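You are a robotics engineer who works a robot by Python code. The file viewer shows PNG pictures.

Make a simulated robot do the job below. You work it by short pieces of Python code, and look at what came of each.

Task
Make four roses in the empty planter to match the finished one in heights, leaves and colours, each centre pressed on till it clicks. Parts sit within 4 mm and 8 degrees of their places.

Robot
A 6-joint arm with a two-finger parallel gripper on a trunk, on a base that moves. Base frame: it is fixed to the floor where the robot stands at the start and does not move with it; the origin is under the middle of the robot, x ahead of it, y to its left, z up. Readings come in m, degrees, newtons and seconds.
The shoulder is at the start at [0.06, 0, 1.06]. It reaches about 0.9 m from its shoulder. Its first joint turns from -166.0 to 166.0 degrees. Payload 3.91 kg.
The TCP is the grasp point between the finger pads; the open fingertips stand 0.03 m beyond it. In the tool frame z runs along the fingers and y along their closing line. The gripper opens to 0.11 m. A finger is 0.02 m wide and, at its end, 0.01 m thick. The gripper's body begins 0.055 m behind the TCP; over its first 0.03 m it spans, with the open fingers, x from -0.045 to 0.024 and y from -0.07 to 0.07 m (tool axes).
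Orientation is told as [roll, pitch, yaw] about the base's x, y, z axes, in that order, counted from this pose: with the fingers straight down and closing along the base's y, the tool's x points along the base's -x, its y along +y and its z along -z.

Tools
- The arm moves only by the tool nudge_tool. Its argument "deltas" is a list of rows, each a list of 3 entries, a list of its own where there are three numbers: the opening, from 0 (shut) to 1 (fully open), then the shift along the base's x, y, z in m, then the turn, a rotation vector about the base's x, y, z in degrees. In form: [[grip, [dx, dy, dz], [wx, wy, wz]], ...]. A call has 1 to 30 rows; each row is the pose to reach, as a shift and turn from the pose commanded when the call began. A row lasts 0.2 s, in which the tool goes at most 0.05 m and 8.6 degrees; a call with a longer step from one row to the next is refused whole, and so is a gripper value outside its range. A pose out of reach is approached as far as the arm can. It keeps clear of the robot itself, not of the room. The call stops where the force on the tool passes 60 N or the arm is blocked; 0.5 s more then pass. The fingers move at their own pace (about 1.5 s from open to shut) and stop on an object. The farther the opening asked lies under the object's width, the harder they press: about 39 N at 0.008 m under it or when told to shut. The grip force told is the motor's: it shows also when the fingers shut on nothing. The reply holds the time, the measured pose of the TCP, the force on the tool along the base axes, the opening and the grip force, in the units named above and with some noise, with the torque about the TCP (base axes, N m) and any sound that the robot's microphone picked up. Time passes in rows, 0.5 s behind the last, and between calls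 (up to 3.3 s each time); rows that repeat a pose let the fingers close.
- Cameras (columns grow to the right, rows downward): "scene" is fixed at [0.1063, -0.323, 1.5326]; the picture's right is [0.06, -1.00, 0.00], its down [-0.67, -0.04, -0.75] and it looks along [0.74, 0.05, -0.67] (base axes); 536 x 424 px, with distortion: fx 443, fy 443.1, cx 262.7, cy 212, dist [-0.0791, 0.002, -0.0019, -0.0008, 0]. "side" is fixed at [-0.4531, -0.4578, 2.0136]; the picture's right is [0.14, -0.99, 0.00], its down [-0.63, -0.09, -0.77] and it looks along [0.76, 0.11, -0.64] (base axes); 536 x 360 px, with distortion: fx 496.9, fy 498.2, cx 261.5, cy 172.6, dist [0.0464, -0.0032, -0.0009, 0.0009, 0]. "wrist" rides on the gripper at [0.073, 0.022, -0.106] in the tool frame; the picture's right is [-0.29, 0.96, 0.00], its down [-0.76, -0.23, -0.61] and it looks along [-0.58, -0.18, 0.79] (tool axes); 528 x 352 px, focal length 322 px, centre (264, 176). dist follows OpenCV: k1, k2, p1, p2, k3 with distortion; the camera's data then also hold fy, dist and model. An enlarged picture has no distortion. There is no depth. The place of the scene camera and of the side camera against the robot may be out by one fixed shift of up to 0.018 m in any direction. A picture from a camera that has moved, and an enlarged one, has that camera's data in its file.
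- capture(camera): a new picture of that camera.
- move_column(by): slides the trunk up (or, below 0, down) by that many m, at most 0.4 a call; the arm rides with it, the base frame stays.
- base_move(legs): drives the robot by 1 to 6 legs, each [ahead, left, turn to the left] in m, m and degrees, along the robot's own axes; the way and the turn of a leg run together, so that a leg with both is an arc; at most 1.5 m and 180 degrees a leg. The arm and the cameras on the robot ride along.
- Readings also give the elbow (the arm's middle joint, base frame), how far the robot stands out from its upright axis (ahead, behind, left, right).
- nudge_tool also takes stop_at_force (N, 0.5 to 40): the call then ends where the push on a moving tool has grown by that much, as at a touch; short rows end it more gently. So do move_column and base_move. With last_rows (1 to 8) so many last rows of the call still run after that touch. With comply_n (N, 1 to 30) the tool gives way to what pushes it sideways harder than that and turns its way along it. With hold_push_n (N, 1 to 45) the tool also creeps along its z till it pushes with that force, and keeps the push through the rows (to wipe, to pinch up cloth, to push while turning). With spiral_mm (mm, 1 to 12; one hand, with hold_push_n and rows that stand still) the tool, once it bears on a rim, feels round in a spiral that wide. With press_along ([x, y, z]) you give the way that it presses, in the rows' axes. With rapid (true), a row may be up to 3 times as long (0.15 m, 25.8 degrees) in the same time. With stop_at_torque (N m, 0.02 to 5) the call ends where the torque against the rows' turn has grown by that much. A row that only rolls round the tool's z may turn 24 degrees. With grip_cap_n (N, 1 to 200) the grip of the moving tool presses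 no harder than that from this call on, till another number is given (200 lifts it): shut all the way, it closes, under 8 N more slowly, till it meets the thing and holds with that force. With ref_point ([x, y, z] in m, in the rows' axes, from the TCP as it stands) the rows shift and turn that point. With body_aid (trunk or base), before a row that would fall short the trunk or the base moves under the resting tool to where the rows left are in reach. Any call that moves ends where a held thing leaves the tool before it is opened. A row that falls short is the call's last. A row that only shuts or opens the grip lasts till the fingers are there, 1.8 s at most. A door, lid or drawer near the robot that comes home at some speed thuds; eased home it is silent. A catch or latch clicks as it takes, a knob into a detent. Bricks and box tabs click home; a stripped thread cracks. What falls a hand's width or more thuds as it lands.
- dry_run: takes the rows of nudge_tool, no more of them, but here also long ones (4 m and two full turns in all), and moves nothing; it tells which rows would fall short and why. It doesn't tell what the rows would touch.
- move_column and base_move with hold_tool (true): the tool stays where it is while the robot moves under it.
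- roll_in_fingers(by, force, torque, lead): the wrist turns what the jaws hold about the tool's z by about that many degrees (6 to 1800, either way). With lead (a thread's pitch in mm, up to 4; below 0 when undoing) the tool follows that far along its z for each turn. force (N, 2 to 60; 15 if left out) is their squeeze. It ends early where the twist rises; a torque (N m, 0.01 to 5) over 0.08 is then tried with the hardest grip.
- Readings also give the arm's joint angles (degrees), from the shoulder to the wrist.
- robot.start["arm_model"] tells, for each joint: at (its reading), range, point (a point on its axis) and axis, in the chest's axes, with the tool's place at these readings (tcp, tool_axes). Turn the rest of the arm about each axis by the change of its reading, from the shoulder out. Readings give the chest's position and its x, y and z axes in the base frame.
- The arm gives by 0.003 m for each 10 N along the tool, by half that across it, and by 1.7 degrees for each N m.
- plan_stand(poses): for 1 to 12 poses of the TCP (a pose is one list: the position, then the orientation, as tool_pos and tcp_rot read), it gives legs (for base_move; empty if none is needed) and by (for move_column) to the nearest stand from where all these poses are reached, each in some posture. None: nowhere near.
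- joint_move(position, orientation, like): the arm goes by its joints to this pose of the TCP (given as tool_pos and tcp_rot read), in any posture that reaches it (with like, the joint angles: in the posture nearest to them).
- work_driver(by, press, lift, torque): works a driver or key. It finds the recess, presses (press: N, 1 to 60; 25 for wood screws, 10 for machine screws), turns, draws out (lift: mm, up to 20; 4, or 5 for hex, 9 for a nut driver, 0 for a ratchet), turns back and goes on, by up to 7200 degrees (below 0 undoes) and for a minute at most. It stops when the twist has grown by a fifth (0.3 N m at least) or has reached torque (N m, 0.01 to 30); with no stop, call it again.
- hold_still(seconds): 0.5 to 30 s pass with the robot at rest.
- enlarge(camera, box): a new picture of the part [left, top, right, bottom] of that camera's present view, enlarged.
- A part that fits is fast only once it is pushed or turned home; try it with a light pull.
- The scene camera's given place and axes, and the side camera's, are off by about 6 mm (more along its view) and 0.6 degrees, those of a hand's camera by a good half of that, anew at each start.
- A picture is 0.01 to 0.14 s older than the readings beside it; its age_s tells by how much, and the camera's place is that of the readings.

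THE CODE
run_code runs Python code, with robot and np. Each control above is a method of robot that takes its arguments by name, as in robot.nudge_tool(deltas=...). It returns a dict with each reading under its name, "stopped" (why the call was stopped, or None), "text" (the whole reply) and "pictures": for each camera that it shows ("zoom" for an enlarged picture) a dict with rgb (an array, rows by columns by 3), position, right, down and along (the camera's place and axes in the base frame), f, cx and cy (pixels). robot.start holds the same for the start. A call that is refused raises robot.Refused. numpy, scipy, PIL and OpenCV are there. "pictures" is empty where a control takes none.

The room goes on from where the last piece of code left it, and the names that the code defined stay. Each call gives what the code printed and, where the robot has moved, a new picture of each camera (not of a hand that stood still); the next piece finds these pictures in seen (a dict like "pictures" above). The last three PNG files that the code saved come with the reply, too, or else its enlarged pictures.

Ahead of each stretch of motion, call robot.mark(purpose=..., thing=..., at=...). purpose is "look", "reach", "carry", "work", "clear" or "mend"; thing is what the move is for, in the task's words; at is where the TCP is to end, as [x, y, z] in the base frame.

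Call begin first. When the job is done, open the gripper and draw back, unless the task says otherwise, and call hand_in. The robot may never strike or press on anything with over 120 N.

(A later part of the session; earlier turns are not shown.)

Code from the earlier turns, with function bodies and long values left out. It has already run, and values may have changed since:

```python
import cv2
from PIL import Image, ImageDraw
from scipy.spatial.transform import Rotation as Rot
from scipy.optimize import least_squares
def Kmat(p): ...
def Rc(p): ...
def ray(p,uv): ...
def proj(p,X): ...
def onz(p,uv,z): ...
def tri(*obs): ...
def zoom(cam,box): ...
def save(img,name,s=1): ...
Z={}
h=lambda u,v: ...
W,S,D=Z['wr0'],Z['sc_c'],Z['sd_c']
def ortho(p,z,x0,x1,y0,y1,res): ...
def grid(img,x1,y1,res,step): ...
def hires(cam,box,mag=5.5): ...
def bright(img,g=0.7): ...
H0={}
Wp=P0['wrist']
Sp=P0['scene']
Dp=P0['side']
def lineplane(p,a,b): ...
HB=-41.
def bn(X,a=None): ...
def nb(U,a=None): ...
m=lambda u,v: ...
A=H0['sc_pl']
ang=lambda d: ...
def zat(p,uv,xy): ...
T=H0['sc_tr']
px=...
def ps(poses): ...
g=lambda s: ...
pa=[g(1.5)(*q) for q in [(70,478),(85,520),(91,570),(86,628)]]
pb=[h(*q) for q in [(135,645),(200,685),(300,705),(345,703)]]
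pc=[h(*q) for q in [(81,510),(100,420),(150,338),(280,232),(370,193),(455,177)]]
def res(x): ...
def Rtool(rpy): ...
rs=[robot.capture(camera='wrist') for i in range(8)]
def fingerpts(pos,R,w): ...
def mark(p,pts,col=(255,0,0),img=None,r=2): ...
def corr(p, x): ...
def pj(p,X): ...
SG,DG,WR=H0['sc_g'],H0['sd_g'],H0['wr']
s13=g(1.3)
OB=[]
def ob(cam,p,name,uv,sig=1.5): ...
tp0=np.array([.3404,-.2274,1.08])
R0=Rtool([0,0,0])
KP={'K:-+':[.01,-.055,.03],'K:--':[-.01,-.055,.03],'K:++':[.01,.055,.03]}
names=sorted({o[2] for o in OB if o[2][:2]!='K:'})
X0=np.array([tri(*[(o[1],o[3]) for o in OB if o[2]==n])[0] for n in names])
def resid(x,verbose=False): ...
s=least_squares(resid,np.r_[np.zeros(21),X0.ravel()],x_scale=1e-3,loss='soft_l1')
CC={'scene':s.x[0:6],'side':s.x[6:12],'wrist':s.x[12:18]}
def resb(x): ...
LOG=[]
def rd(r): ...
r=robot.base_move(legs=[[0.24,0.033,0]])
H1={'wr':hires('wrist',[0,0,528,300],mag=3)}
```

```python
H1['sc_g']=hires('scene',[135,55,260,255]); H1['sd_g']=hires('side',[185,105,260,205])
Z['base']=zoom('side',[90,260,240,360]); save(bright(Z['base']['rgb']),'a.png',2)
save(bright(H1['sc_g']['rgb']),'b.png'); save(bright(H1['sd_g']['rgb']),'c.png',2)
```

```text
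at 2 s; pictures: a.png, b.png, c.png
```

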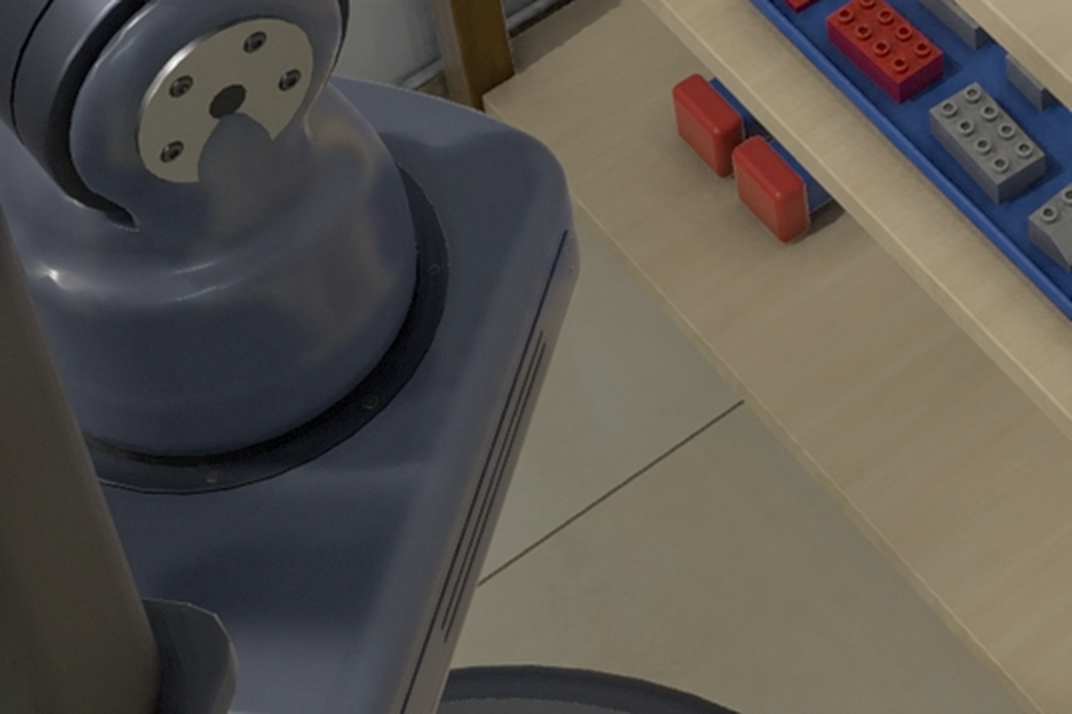

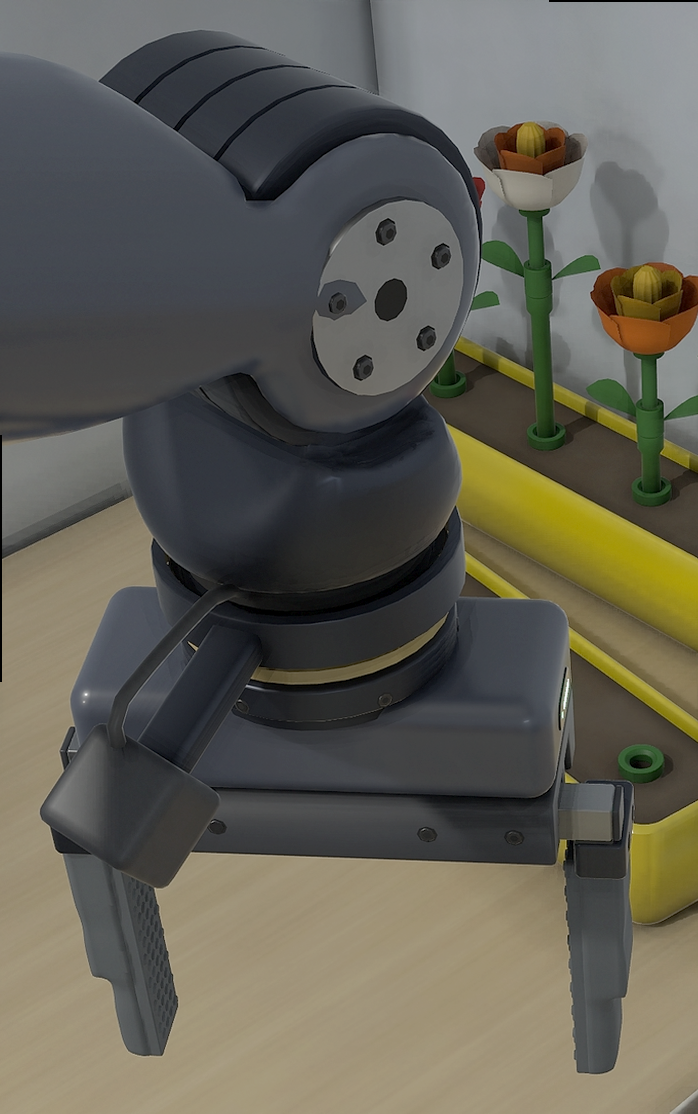

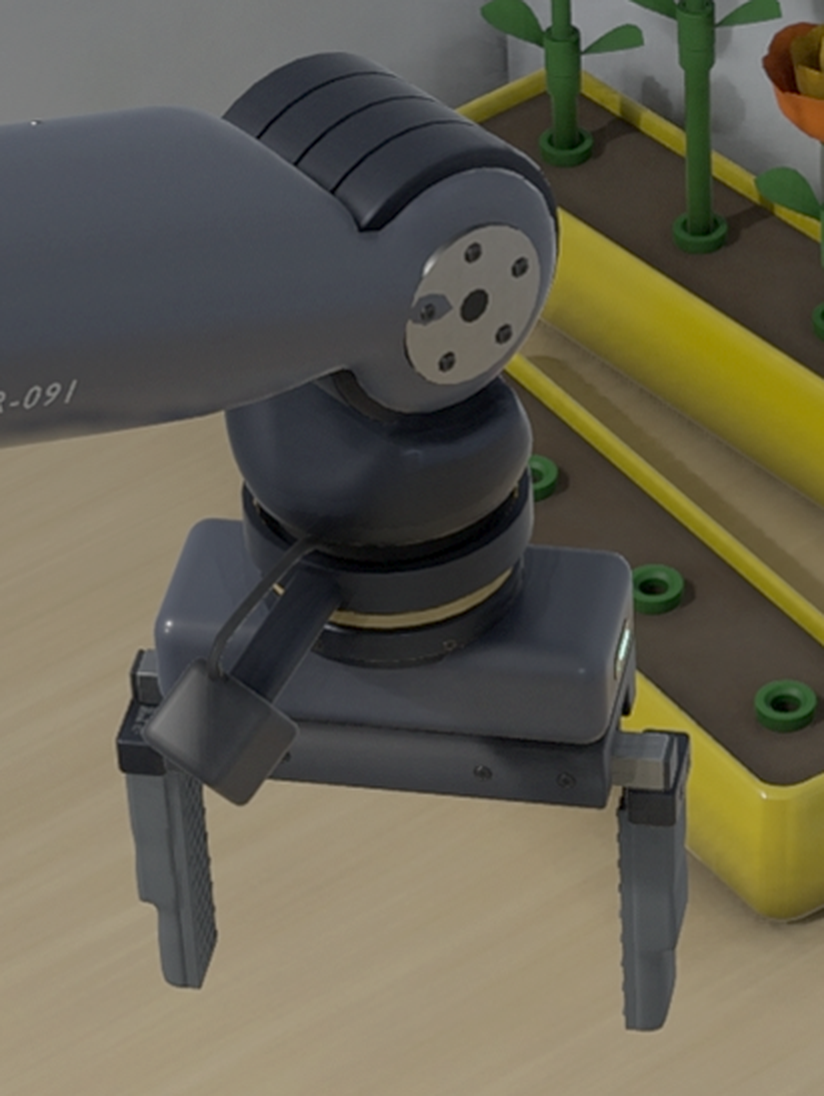

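```python
Bz=corr(Z['base'],CC['side'])
for z in [.15,.2,.25,.3,.35]: print(z,[round(np.linalg.norm(onz(Bz,h(*q),z)[:2]-[.237,.033]),3) for q in [(450,672),(520,666),(620,678),(735,712)]])
print('chest corner',onz(Bz,h(560,170),.85)-[.237,.033,0])
# general bundle adjustment: views with their own tool pose
VIEWS={0:dict(p=tp0.copy(),R=R0,sp=.0003,sr=.05),1:dict(p=np.array([.5777,-.1938,1.08]),R=Rtool([0,0,.1]),sp=.0007,sr=.15)}
MOUNT_p=np.array([0.073,0.022,-0.106]); MOUNT_R=(Rc(Wp)@R0); MOUNT_R=Rot.from_matrix(MOUNT_R).as_matrix()
print(MOUNT_R, Rc(H1['wr'])@Rtool([-.1,.1,.2]))
O2=[(c,p,n.replace('disc','T:disc').replace('b1','T:b1').replace('b2','T:b2').replace('b3','T:b3').replace('b4','T:b4'),uv,sg,0) for c,p,n,uv,sg in OB]
def ob2(c,p,n,uv,v,sig=1.5): O2.append((c,p,n,np.array(uv,float),sig,v))
for n,a,b in [('T:disc',(390,299),(474,304)),('T:b1',(387,232),(473,253)),('T:b2',(442,256),(520,267)),('T:b3',(428,340),(504,335)),('T:b4',(365,369),(447,362)),('T:s-in',(426,834),(482,772)),('T:s-out',(514,837),(566,779))]:
    ob2('scene',H1['sc_g'],n,a,1);ob2('side',H1['sd_g'],n,h(*b),1)
ob2('scene',H1['sc_g'],'T:s+in',(217,827),1)
ob2('scene',H1['sc_g'],'K:-+',(577,1072),1,3);ob2('scene',H1['sc_g'],'K:++',(162,1054),1,3);ob2('side',H1['sd_g'],'K:-+',h(627,1029),1,3);ob2('side',H1['sd_g'],'K:++',h(200,988),1,3)
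for n,a in [('leafA',(397,235)),('Owhite',(358,349)),('Oorange',(717,394)),('leafB',(519,457)),('leafC',(299,529)),('Ored',(586,592)),('Imag',(546,290))]: ob2('wrist',H1['wr'],n,a,1,1)
for n in ['leafB','Ored','Imag']: ob2('scene',T,n,px[n][0],0)
O2=[o for o in O2 if not(o[2]=='sock2')]
def wcam(p,tp,R,x):
    q=dict(p);Rm=Rot.from_rotvec(x[3:6]).as_matrix().T@MOUNT_R
    q['position']=tp+R@(MOUNT_p+x[:3]);q['right'],q['down'],q['along']=Rm@R.T;return q
PT={}
def BA(verbose=True,extra=None):
    global CC,PT,VP,SH
    names=sorted({o[2] for o in O2 if o[2][:2]!='K:'});vs=sorted(VIEWS)
    def init(n):
        if n in PT: return PT[n]
        oo=[o for o in O2 if o[2]==n]
        if n[:2]=='T:':
            v=oo[0][5];X=tri(*[(corr(o[1],CC[o[0]]),o[3]) for o in oo if o[5]==v and o[0]!='wrist'] or [])[0] if len([o for o in oo if o[5]==v and o[0]!='wrist'])>1 else VIEWS[v]['p']+[-.024,.025,.064]
            return VIEWS[v]['R'].T@(X-VIEWS[v]['p'])
        return tri(*[(corr(o[1],CC[o[0]]) if o[0]!='wrist' else wcam(o[1],VIEWS[o[5]]['p'],VIEWS[o[5]]['R'],CC['wrist']),o[3]) for o in oo])[0]
    X0=np.array([init(n) for n in names]);nv=len(vs)
    def unpack(x):
        C={'scene':x[0:6],'side':x[6:12],'wrist':x[12:18]};dv=x[21:21+6*nv].reshape(-1,6)
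        V={v:(VIEWS[v]['p']+d[:3],Rot.from_rotvec(d[3:]).as_matrix()@VIEWS[v]['R']) for v,d in zip(vs,dv)}
        return C,x[18:21],dv,V,dict(zip(names,x[21+6*nv:].reshape(-1,3)))
    def f(x,vb=False):
        C,sh,dv,V,P=unpack(x);r=[];cache={}
        for cam,p,n,uv,sig,v in O2:
            tp,R=V[v]
            X=tp+R@KP[n] if n in KP else (tp+R@P[n] if n[:2]=='T:' else P[n])
            key=(id(p),v)
            if key not in cache: cache[key]=wcam(p,tp,R,C['wrist']) if cam=='wrist' else corr(p,C[cam])
            e=pj(cache[key],X)-uv;r+=list(e/sig)
            if vb and np.abs(e/sig).max()>1.8: print('  res',cam,n,v,e)
        for c,p in [('scene',Sp),('side',Dp)]: r+=list((C[c][:3]-Rc(p)@sh)/[.004,.004,.007])+list(C[c][3:]/np.radians(.45))
        r+=list(C['wrist'][:3]/.003)+list(C['wrist'][3:]/np.radians(.35))+list(sh/.01)
        for v,d in zip(vs,dv): r+=list(d[:3]/VIEWS[v]['sp'])+list(d[3:]/np.radians(VIEWS[v]['sr']))
        a,b=P['T:s-in'],P['T:s+in']
        r+=[P['F:tile'][2]/.002,(a+b)[1]/2/.0002,(a-b)[0]/.0002,(a-b)[2]/.0002]
        if extra: r+=extra(P)
        return np.array(r)
    s=least_squares(f,np.r_[CC['scene'],CC['side'],CC['wrist'],np.zeros(3+6*nv),X0.ravel()],x_scale=1e-3,loss='soft_l1',max_nfev=40);f(s.x,verbose)
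    CC,SH,dv,VP,PT=unpack(s.x)
    if verbose:
        for c in CC: print(c,CC[c][:3]*1000,np.degrees(CC[c][3:]))
        for v,d in zip(vs,dv): print('view',v,d[:3]*1000,np.degrees(d[3:]))
def same(P,ns,sig=.0003):
    z=np.array([P[n][2] for n in ns if n in P]);return list((z-z.mean())/sig)
ex=lambda P:same(P,['leafA','leafB','leafC','leafD'])+same(P,['Owhite','Oorange','Ored','Opink'])+same(P,['sock1','sock2','sock3','sock4'])+same(P,['tip1','tip2'])+same(P,['tip3','tip4'])
CC['wrist']=np.zeros(6);BA(extra=ex)
for n,X in PT.items():
    if n[:2] in('so','le','ti','Oo','Ow','Or','Im','T:','F:'): print(n,X,bn(X))
print(least_squares(resb,[.05,.76,.3,.12]).x)
```

```text
0.15 [np.float64(0.343), np.float64(0.342), np.float64(0.337), np.float64(0.331)]
0.2 [np.float64(0.312), np.float64(0.313), np.float64(0.309), np.float64(0.307)]
0.25 [np.float64(0.282), np.float64(0.283), np.float64(0.282), np.float64(0.284)]
0.3 [np.float64(0.252), np.float64(0.255), np.float64(0.256), np.float64(0.262)]
0.35 [np.float64(0.222), np.float64(0.226), np.float64(0.231), np.float64(0.242)]
chest corner [ 0.1627 -0.0931  0.85  ]
[[-0.2915  0.9566  0.0018]
 [-0.7598 -0.2305 -0.6079]
 [-0.5811 -0.1786  0.794 ]] [[-0.288   0.9576 -0.0023]
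 [-0.76   -0.23   -0.6078]
 [-0.5826 -0.1733  0.7941]]
scene [-10.3956  -2.5639  20.8997] [-0.0836  0.1304  0.1788]
side [-10.3996   0.8518  10.5549] [-0.0143 -0.0343 -0.057 ]
wrist [-4.2786  2.0998  5.8548] [0.036  0.1702 0.1915]
view 0 [ 0.0661 -0.0929  0.0285] [-0.0018 -0.0045 -0.0112]
view 1 [-0.4568  0.5819 -0.1341] [0.0303 0.0441 0.0395]
F:tile [0.7946 0.5026 0.    ] [0.27   0.9006 0.    ]
Imag [ 0.6466 -0.3248  0.7727] [0.7011 0.179  0.7727]
Oorange [ 0.7177 -0.2688  0.7739] [0.718  0.268  0.7739]
Ored [ 0.8147 -0.3808  0.7739] [0.8647 0.2471 0.7739]
Owhite [ 0.6471 -0.4203  0.7739] [0.7641 0.1073 0.7739]
T:b1 [ 0.0232 -0.0294 -0.218 ] [ 0.0367 -0.007  -0.218 ]
T:b2 [ 0.0133 -0.0381 -0.208 ] [ 0.035 -0.02  -0.208]
T:b3 [ 0.0172 -0.0344 -0.1913] [ 0.0355 -0.0147 -0.1913]
T:b4 [ 0.0304 -0.0236 -0.1919] [ 0.0384  0.0021 -0.1919]
T:disc [ 0.0233 -0.0288 -0.2036] [ 0.0365 -0.0065 -0.2036]
T:s+in [ 0.0235  0.025  -0.0635] [ 0.0013  0.0342 -0.0635]
T:s-in [ 0.0235 -0.0249 -0.0634] [ 0.034  -0.0034 -0.0634]
T:s-out [ 0.0237 -0.0459 -0.0639] [ 0.048  -0.0191 -0.0639]
leafA [ 0.6029 -0.371   0.7803] [0.6984 0.1155 0.7803]
leafB [ 0.7195 -0.3727  0.7803] [0.7875 0.1908 0.7803]
leafC [ 0.7266 -0.5022  0.7803] [0.8778 0.0976 0.7803]
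leafD [ 0.9234 -0.3943  0.7803] [0.9556 0.3082 0.7803]
sock1 [ 1.1555 -0.0619  0.8181] [0.9127 0.7114 0.8181]
sock3 [ 1.0405 -0.1723  0.8181] [0.8984 0.5526 0.8181]
sock4 [ 0.9833 -0.2277  0.8181] [0.8915 0.4733 0.8181]
tip1 [ 0.8989 -0.4384  0.9009] [0.966  0.2588 0.9009]
tip2 [ 0.8652 -0.4821  0.9009] [0.9693 0.2038 0.9009]
tip3 [ 0.8295 -0.5253  0.9528] [0.9707 0.1478 0.9528]
tip4 [ 0.796  -0.5689  0.9528] [0.974  0.0929 0.9528]
[0.0483 0.726  0.331  0.1233]
at 2 s; pictures: none, as the robot has not moved
```

```python
r=robot.base_move(legs=[[0.174,0.026,0]]);print(r['text']);LOG.append({k:v for k,v in r.items() if k!='pictures'})
H2={'wr':hires('wrist',[0,0,528,300],mag=3)}
print({k:v for k,v in H2['wr'].items() if k!='rgb'})
H2['sc_g']=hires('scene',[140,0,270,190]); H2['sd_g']=hires('side',[190,75,265,175])
save(bright(H2['wr']['rgb']),'a.png');save(bright(H2['sc_g']['rgb']),'b.png'); save(bright(H2['sd_g']['rgb']),'c.png',2)
```

```text
t: 7.8
tool_pos: [0.7191, -0.1705, 1.0792]
tcp_rot: [-0.1, 0.1, 0.2]
ft_force: [0.6, -0.4, 0.0]
moment: [0.01, -0.03, 0.03]
width: 0.1101
gripper_force: 0.2
joint angles: [39.0, 13.0, 0.0, 95.8, 0.0, 71.2, -39.0]
elbow: [0.4798, 0.022, 1.4247]
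trunk travel left (down, up): [-0.5, 0.09]
robot x, y, heading: [0.3761, 0.0533, 0.2]
stands out: [0.395, 0.296, 0.296, 0.297]
chest position: [0.3775, 0.0548, 1.0605]
chest axes: [[1.0, 0.0042, -0.0002], [-0.0042, 1.0, 0.0], [0.0002, 0.0, 1.0]]
stops so far: 1
stopped in leg 1: the robot was blocked (the scanner: something stands in the base's way); the commanded pose is now the measured one
{'position': array([ 0.6469, -0.1487,  1.184 ]), 'right': array([0.2862, 0.9582, 0.0005]), 'down': array([ 0.7609, -0.2275,  0.6077]), 'along': array([ 0.5824, -0.1735, -0.7942]), 'f': 965.0999999999999, 'cx': np.float64(792.0346085409126), 'cy': np.float64(528.0817046803096)}
at 8 s; pictures: scene, wrist, side, a.png, b.png, c.png
```

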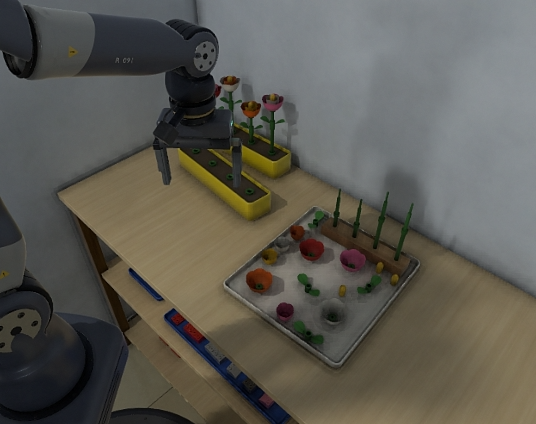

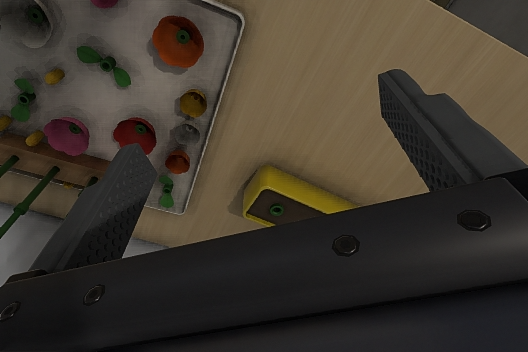

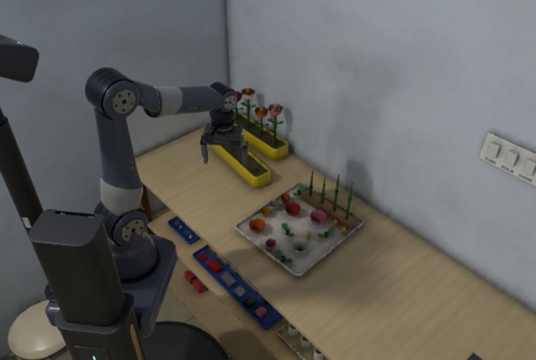

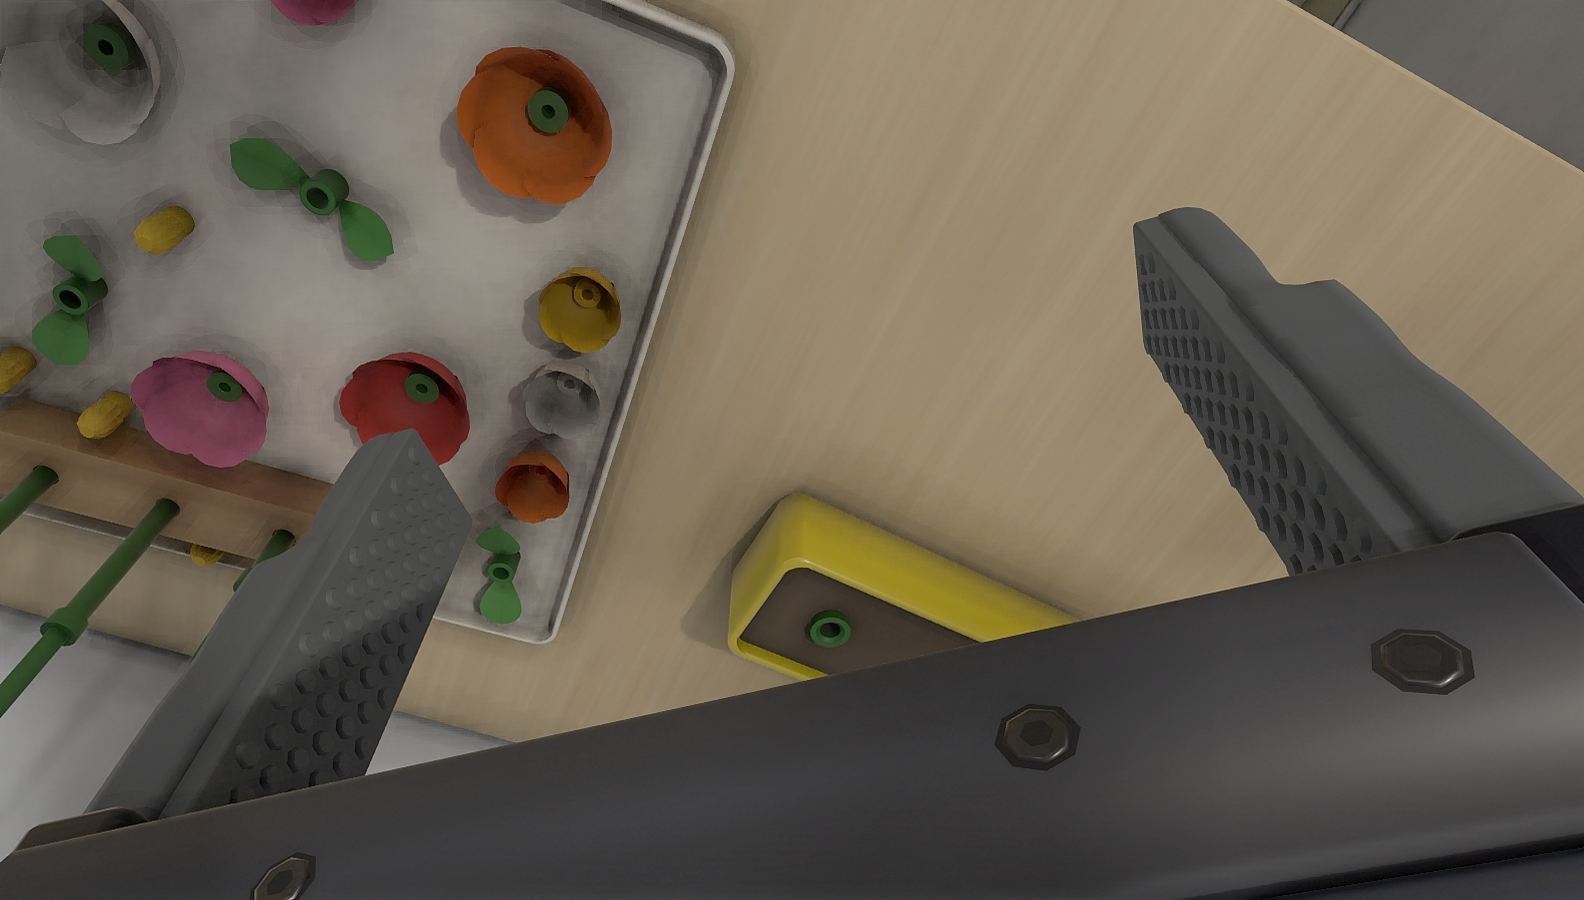

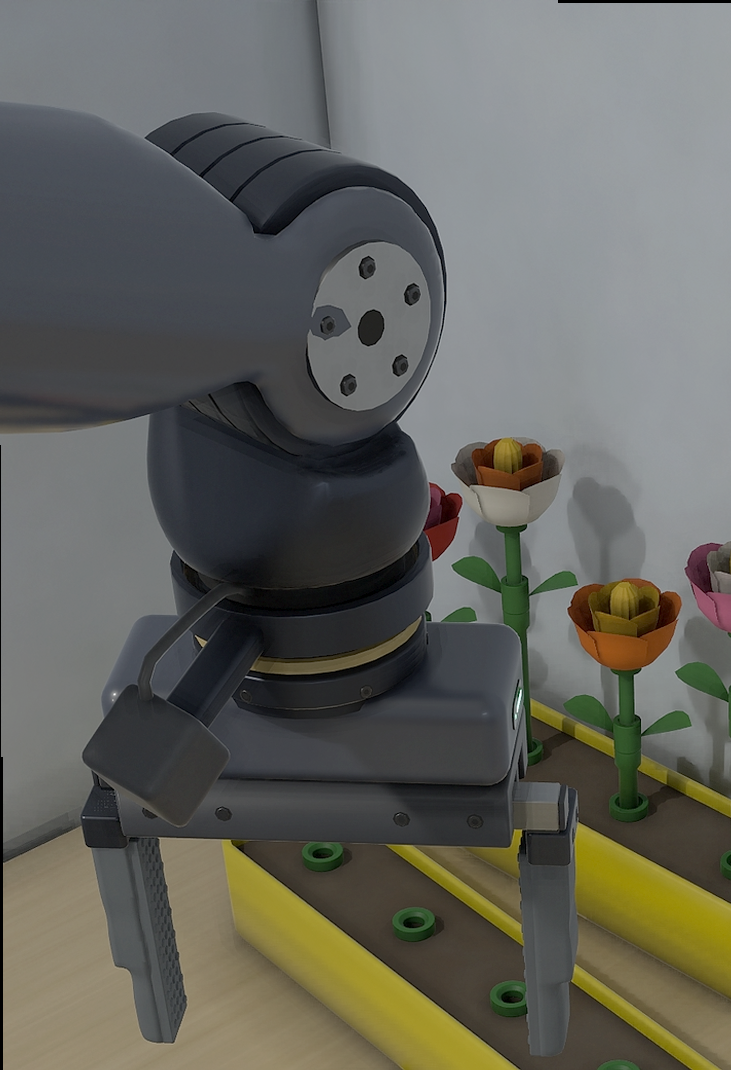

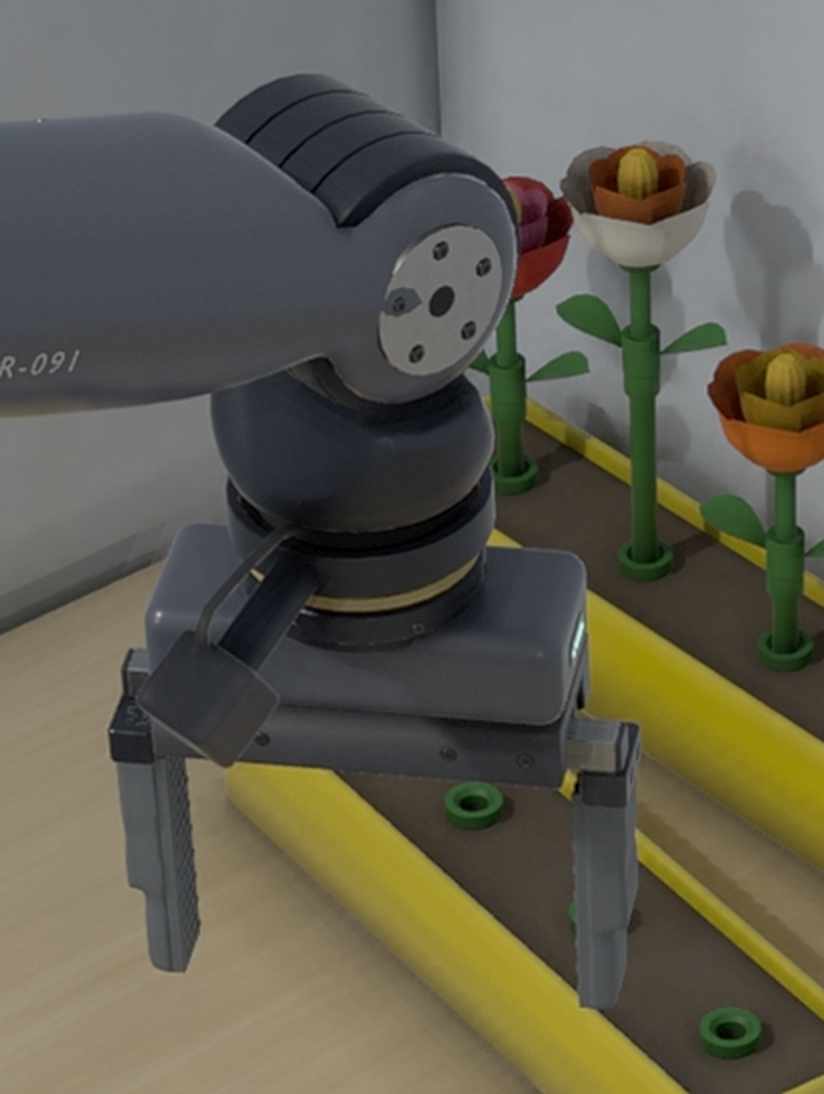

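```python
VIEWS[2]=dict(p=np.array([.7185,-.1710,1.0797]),R=Rtool([0,0,.1]),sp=.0007,sr=.15)
for n,a,b in [('T:disc',(371,327),(442,300)),('T:b1',(368,268),(441,251)),('T:b2',(413,294),(484,266)),('T:b3',(401,366),(469,330)),('T:b4',(349,385),(417,354)),('T:s-in',(401,819),(448,754)),('T:s-out',(475,822),(526,761)),('T:s+in',(223,814),(262,738))]:
    ob2('scene',H2['sc_g'],n,a,2);ob2('side',H2['sd_g'],n,h(*b),2)
for n,a in [('Owhite',(106,47)),('Oorange',(548,111)),('leafB',(318,197)),('leafC',(70,298)),('Ored',(421,388)),('Opink',(224,386)),('leafD',(501,572)),('sock4',(830,630))]: ob2('wrist',H2['wr'],n,a,2,1)
ob2('scene',T,'Opink',px['Opink'][0],0)
ob2('scene',A,'sock2',m(334,762),0);ob2('side',H2['sd_g'],'sock2',h(473,802),2)
BA(extra=ex)
for n,X in PT.items():
    if n[:2] in('so','le','ti','Oo','Ow','Or','Op','Im'): print(n,X,bn(X))
Z['base2']=zoom('side',[0,240,240,360]); save(bright(Z['base2']['rgb']),'a.png',2)
Z['base3']=zoom('scene',[0,280,240,424]); save(bright(Z['base3']['rgb']),'b.png',2)
```

```text
scene [-9.7209 -3.2616 20.3014] [-0.1193  0.0536  0.1636]
side [-8.5473 -0.2344  8.9008] [-0.0457 -0.1169 -0.0825]
wrist [-4.2097  2.1296  5.5689] [0.0797 0.2221 0.1713]
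view 0 [ 0.052  -0.0709  0.0314] [-0.0043 -0.0044 -0.0071]
view 1 [-0.1002  0.928  -0.2017] [0.0288 0.0233 0.0312]
view 2 [-0.2207 -0.2278  0.0439] [ 0.0299  0.0248 -0.0092]
Imag [ 0.6472 -0.3244  0.7718] [0.7013 0.1797 0.7718]
Oorange [ 0.7183 -0.2682  0.7733] [0.7181 0.2688 0.7733]
Opink [ 0.7865 -0.4695  0.7733] [0.9016 0.1616 0.7733]
Ored [ 0.815  -0.3804  0.7734] [0.8646 0.2476 0.7734]
Owhite [ 0.6478 -0.42    0.7732] [0.7645 0.108  0.7732]
leafA [ 0.6035 -0.3708  0.7793] [0.6987 0.1161 0.7793]
leafB [ 0.7204 -0.3723  0.7793] [0.7879 0.1917 0.7793]
leafC [ 0.7274 -0.5021  0.7793] [0.8783 0.0983 0.7793]
leafD [ 0.9249 -0.3937  0.7793] [0.9563 0.3097 0.7793]
sock1 [ 1.1554 -0.0607  0.8181] [0.9118 0.7122 0.8181]
sock2 [ 1.0982 -0.1161  0.8181] [0.905  0.6328 0.8181]
sock3 [ 1.0406 -0.1713  0.8181] [0.8977 0.5533 0.8181]
sock4 [ 0.983  -0.2267  0.818 ] [0.8906 0.4738 0.818 ]
tip1 [ 0.8995 -0.4379  0.9005] [0.9661 0.2596 0.9005]
tip2 [ 0.8658 -0.4817  0.9005] [0.9695 0.2045 0.9005]
tip3 [ 0.8303 -0.525   0.9525] [0.9711 0.1485 0.9525]
tip4 [ 0.7968 -0.5687  0.9525] [0.9744 0.0936 0.9525]
at 8 s; pictures: a.png, b.png
```

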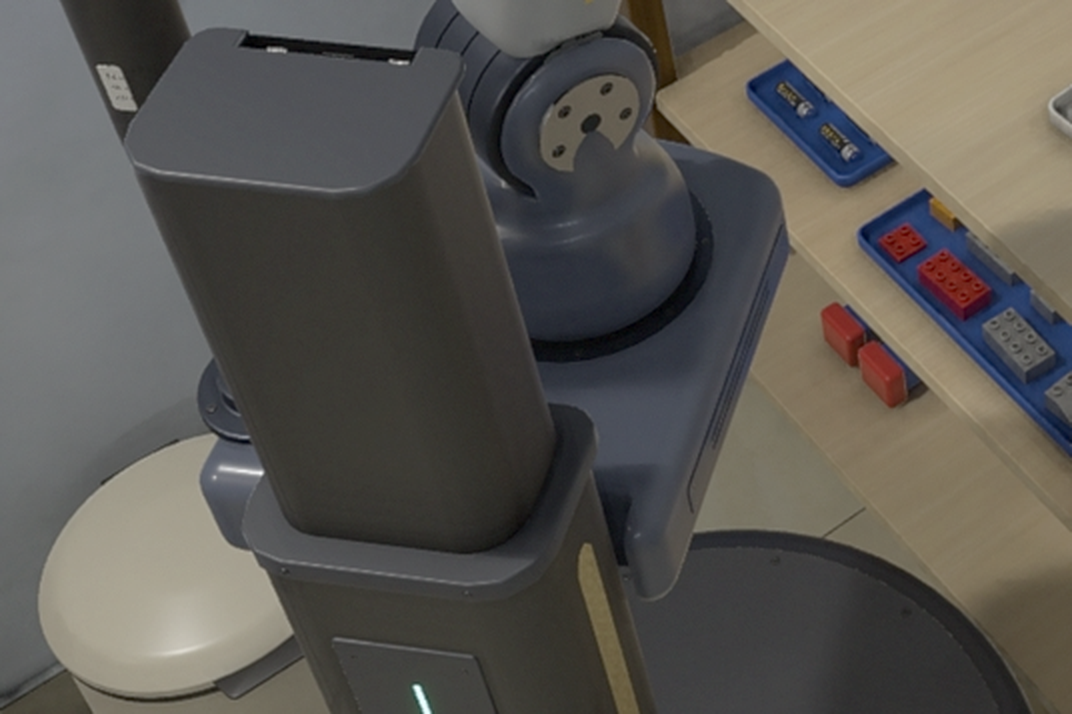

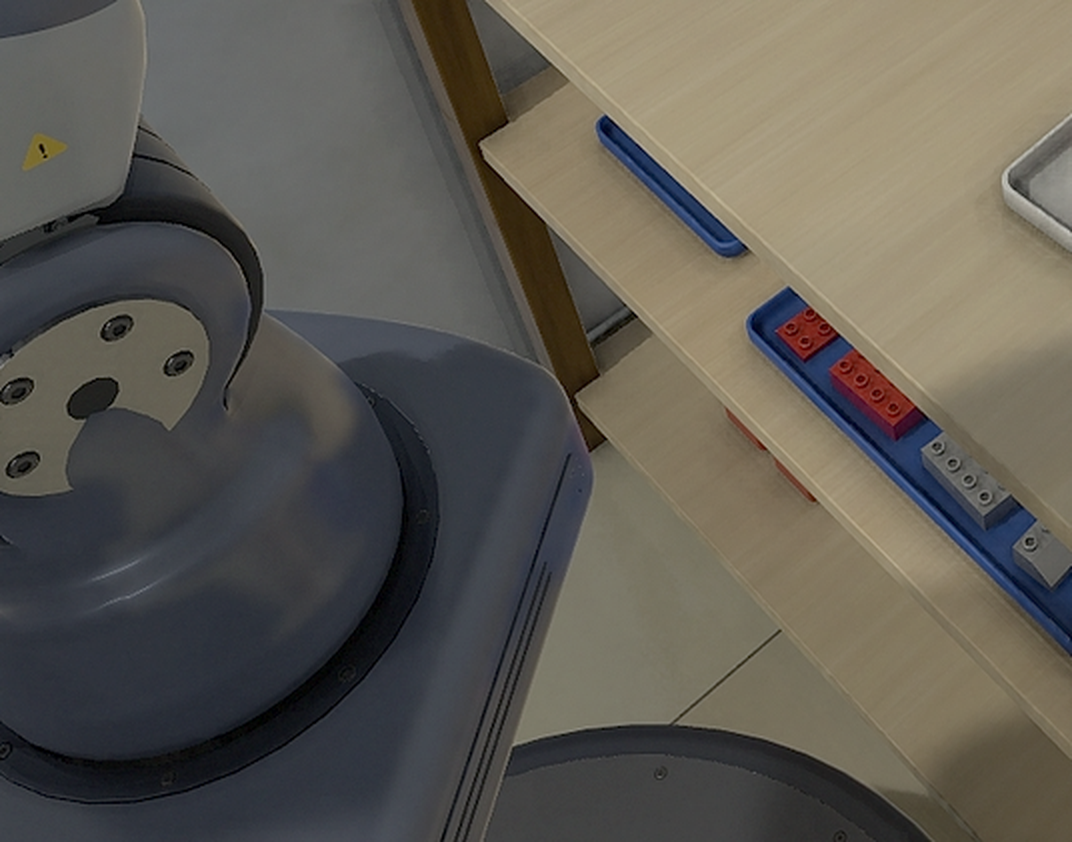

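```python
def sc(p): return corr(p,CC['scene'])
def sd(p): return corr(p,CC['side'])
def elev(p,c,z0,z1,hw,res=0.0002,dirn=None):
    # image on the vertical plane through c that faces the camera
    d=np.array(c[:2])-p['position'][:2];d/=np.linalg.norm(d);e=np.array([d[1],-d[0],0]) if dirn is None else np.array(dirn)
    ss=np.arange(-hw,hw,res);zs=np.arange(z1,z0,-res);Sg,Zg=np.meshgrid(ss,zs)
    pts=np.array([c[0],c[1],0])+Sg.ravel()[:,None]*e+Zg.ravel()[:,None]*[0,0,1]
    uv=proj(p,pts).astype(np.float32)
    img=cv2.remap(bright(p['rgb']),uv[:,0].reshape(Sg.shape),uv[:,1].reshape(Sg.shape),cv2.INTER_CUBIC)
    im=Image.fromarray(img);dr=ImageDraw.Draw(im)
    for z in np.arange(np.ceil(z0*200)/200,z1,.005):
        y=(z1-z)/res;big=abs(z*100-round(z*100))<1e-6
        dr.line([(0,y),(14 if big else 7,y)],fill=(255,0,0))
        if big: dr.text((16,y-5),'%d'%round(z*1000),fill=(255,0,0))
    for s_ in np.arange(-.04,.041,.005):
        x=(s_+hw)/res;dr.line([(x,im.height-(16 if abs(s_)<1e-6 else 8)),(x,im.height)],fill=(255,0,0));dr.line([(x,0),(x,(16 if abs(s_)<1e-6 else 8))],fill=(255,0,0))
    return np.array(im)
Tc,Ac=sc(T),sc(A)
MS=[onz(Ac,m(*q),.8181) for q in [(349,450),(487,521),(635,599),(792,682)]]
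print([bn(q) for q in MS])
save(np.hstack([elev(Tc,PT['tip%d'%i],.77,.97,.02) for i in (1,2,3,4)]),'a.png')
save(np.hstack([elev(Ac,MS[2],.80,1.01,.04),elev(Ac,MS[3],.80,1.01,.04),elev(Ac,PT['sock4'],.80,1.01,.02)]),'b.png')
c1=onz(Tc,(707,600),.778)
save(np.hstack([elev(Tc,q,.74,.83,w,res=.00015) for q,w in [(PT['Oorange'],.035),(PT['Imag'],.025),(PT['leafA'],.035),(c1,.015)]]),'c.png')
```

```text
[array([1.0489, 0.7907, 0.8181]), array([1.0513, 0.712 , 0.8181]), array([1.0527, 0.6317, 0.8181]), array([1.054 , 0.5516, 0.8181])]
at 8 s; pictures: a.png, b.png, c.png
```

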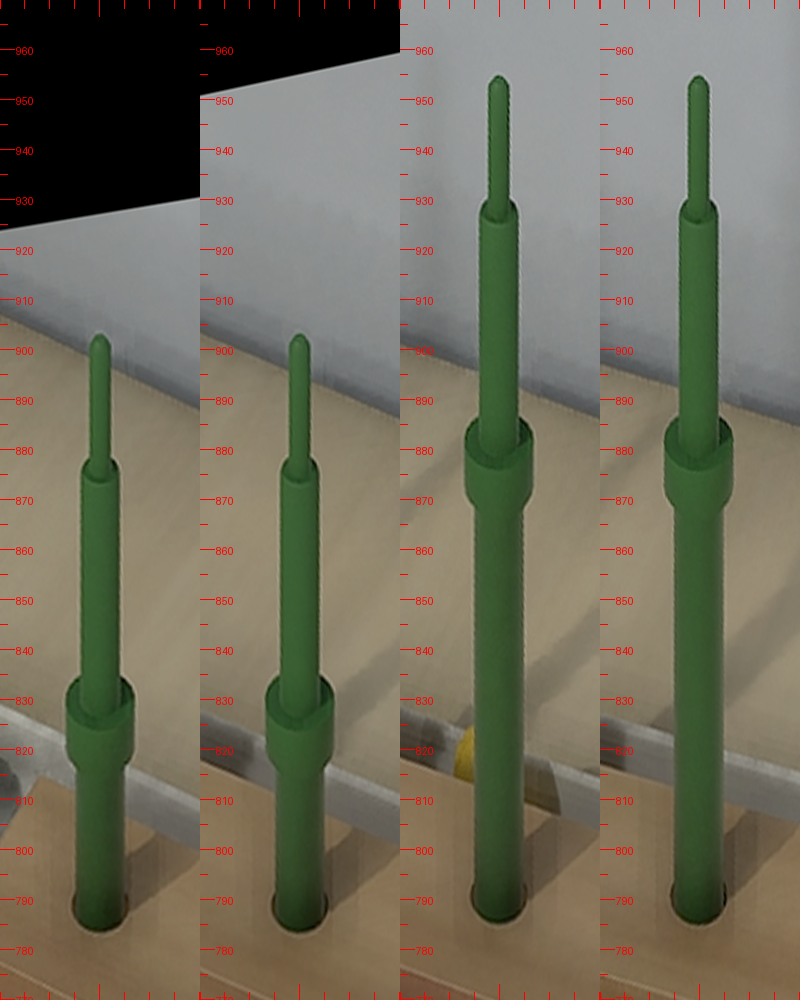

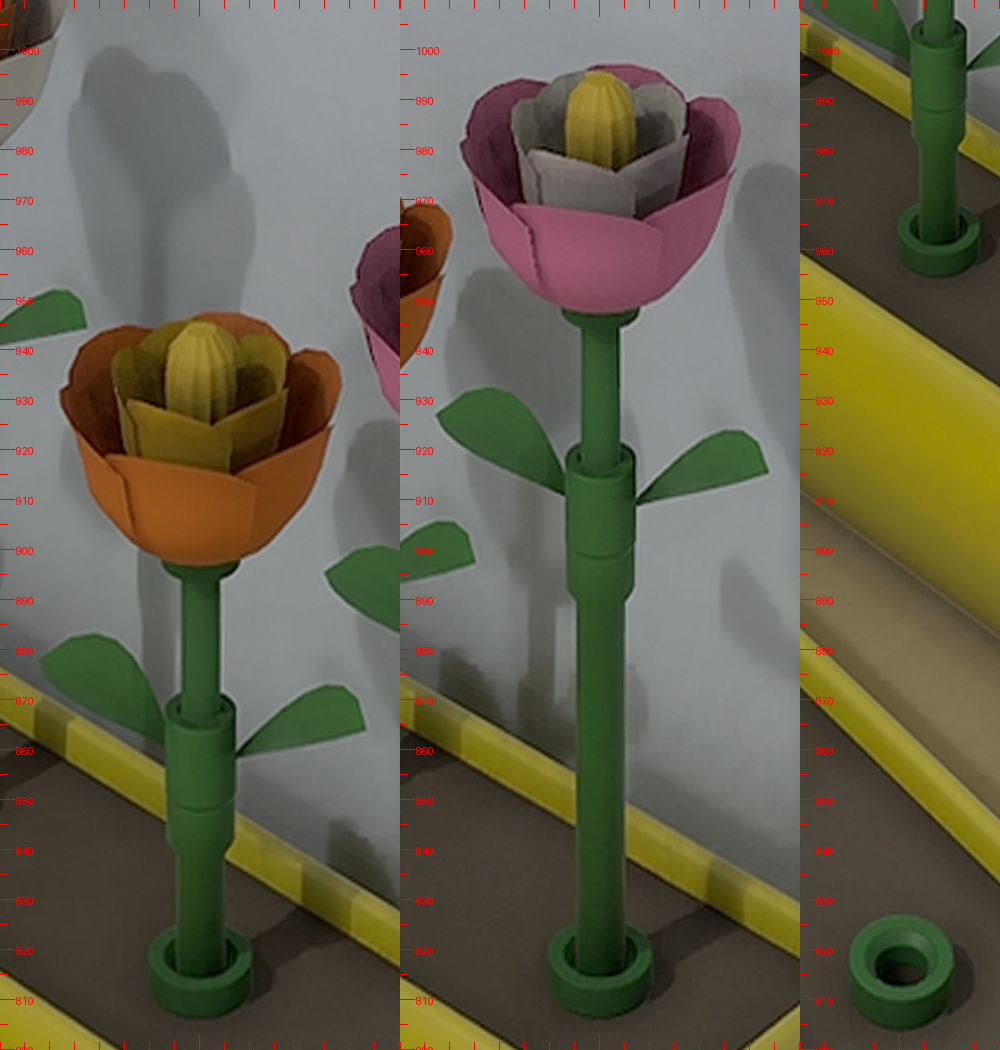

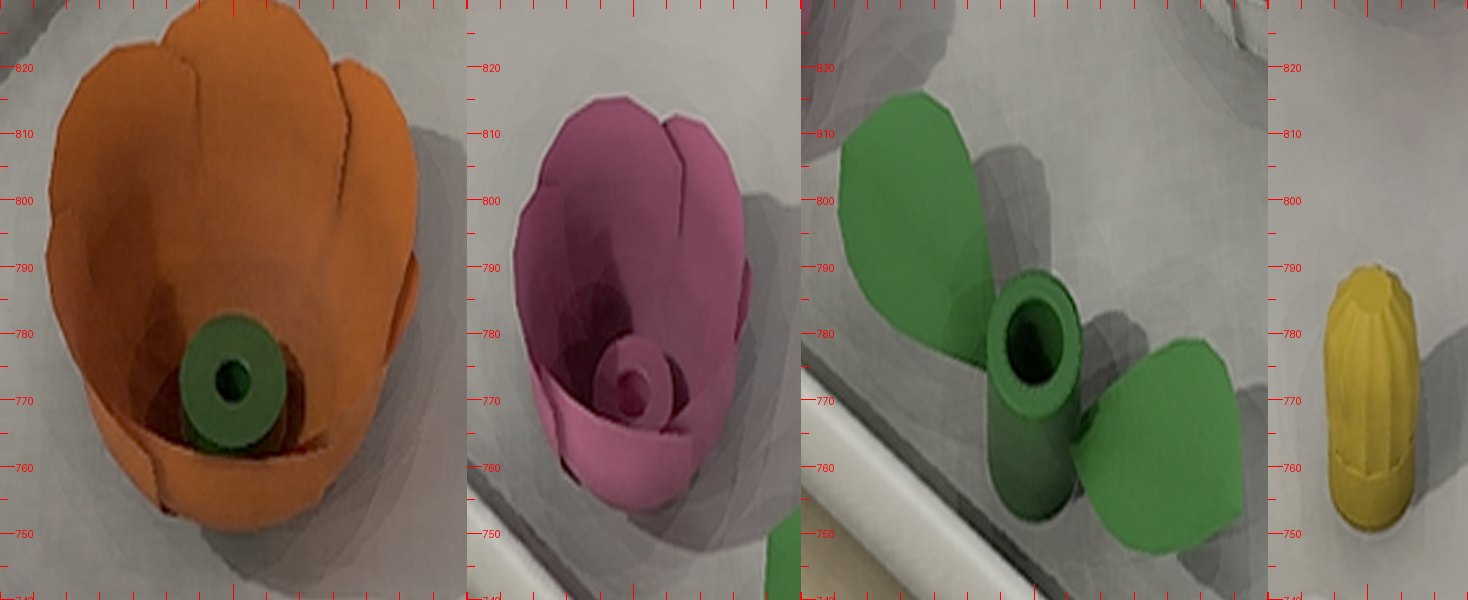

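```python
def wv(p,v): return wcam(p,VP[v][0],VP[v][1],CC['wrist'])
def top(p,z,u0,u1,v0,v1,res,step=.02,lines=True):
    us=np.arange(u1,u0,-res);vs=np.arange(v1,v0,-res);U,V=np.meshgrid(us,vs,indexing='ij')
    a=np.radians(HB);pts=np.c_[U.ravel()*np.cos(a)-V.ravel()*np.sin(a),U.ravel()*np.sin(a)+V.ravel()*np.cos(a),np.full(U.size,z)]
    uv=proj(p,pts).astype(np.float32)
    im=Image.fromarray(cv2.remap(bright(p['rgb']),uv[:,0].reshape(U.shape),uv[:,1].reshape(U.shape),cv2.INTER_CUBIC));d=ImageDraw.Draw(im,'RGBA')
    for k in range(0,400):
        x=k*step;r=(u1-x)/res;c=(v1-x)/res
        if 0<=r<im.height: d.line([(0,r),(im.width if lines else 8,r)],fill=(0,0,255,70));d.text((2,r),'%d'%round(x*1000),fill=(255,0,0))
        if 0<=c<im.width: d.line([(c,0),(c,im.height if lines else 8)],fill=(0,0,255,70));d.text((c+2,2),'%d'%round(x*1000),fill=(255,0,0))
    return np.array(im)
W1,W2=wv(H1['wr'],1),wv(H2['wr'],2)
save(top(Tc,.7895,.66,1.05,.02,.37,.00035),'a.png');save(top(W2,.7895,.66,1.05,.02,.37,.00035),'b.png')
save(np.hstack([top(q,.772,.78,1.03,.26,.36,.00025) for q in (Tc,W2)]),'c.png')
```

```text
at 8 s; pictures: a.png, b.png, c.png
```

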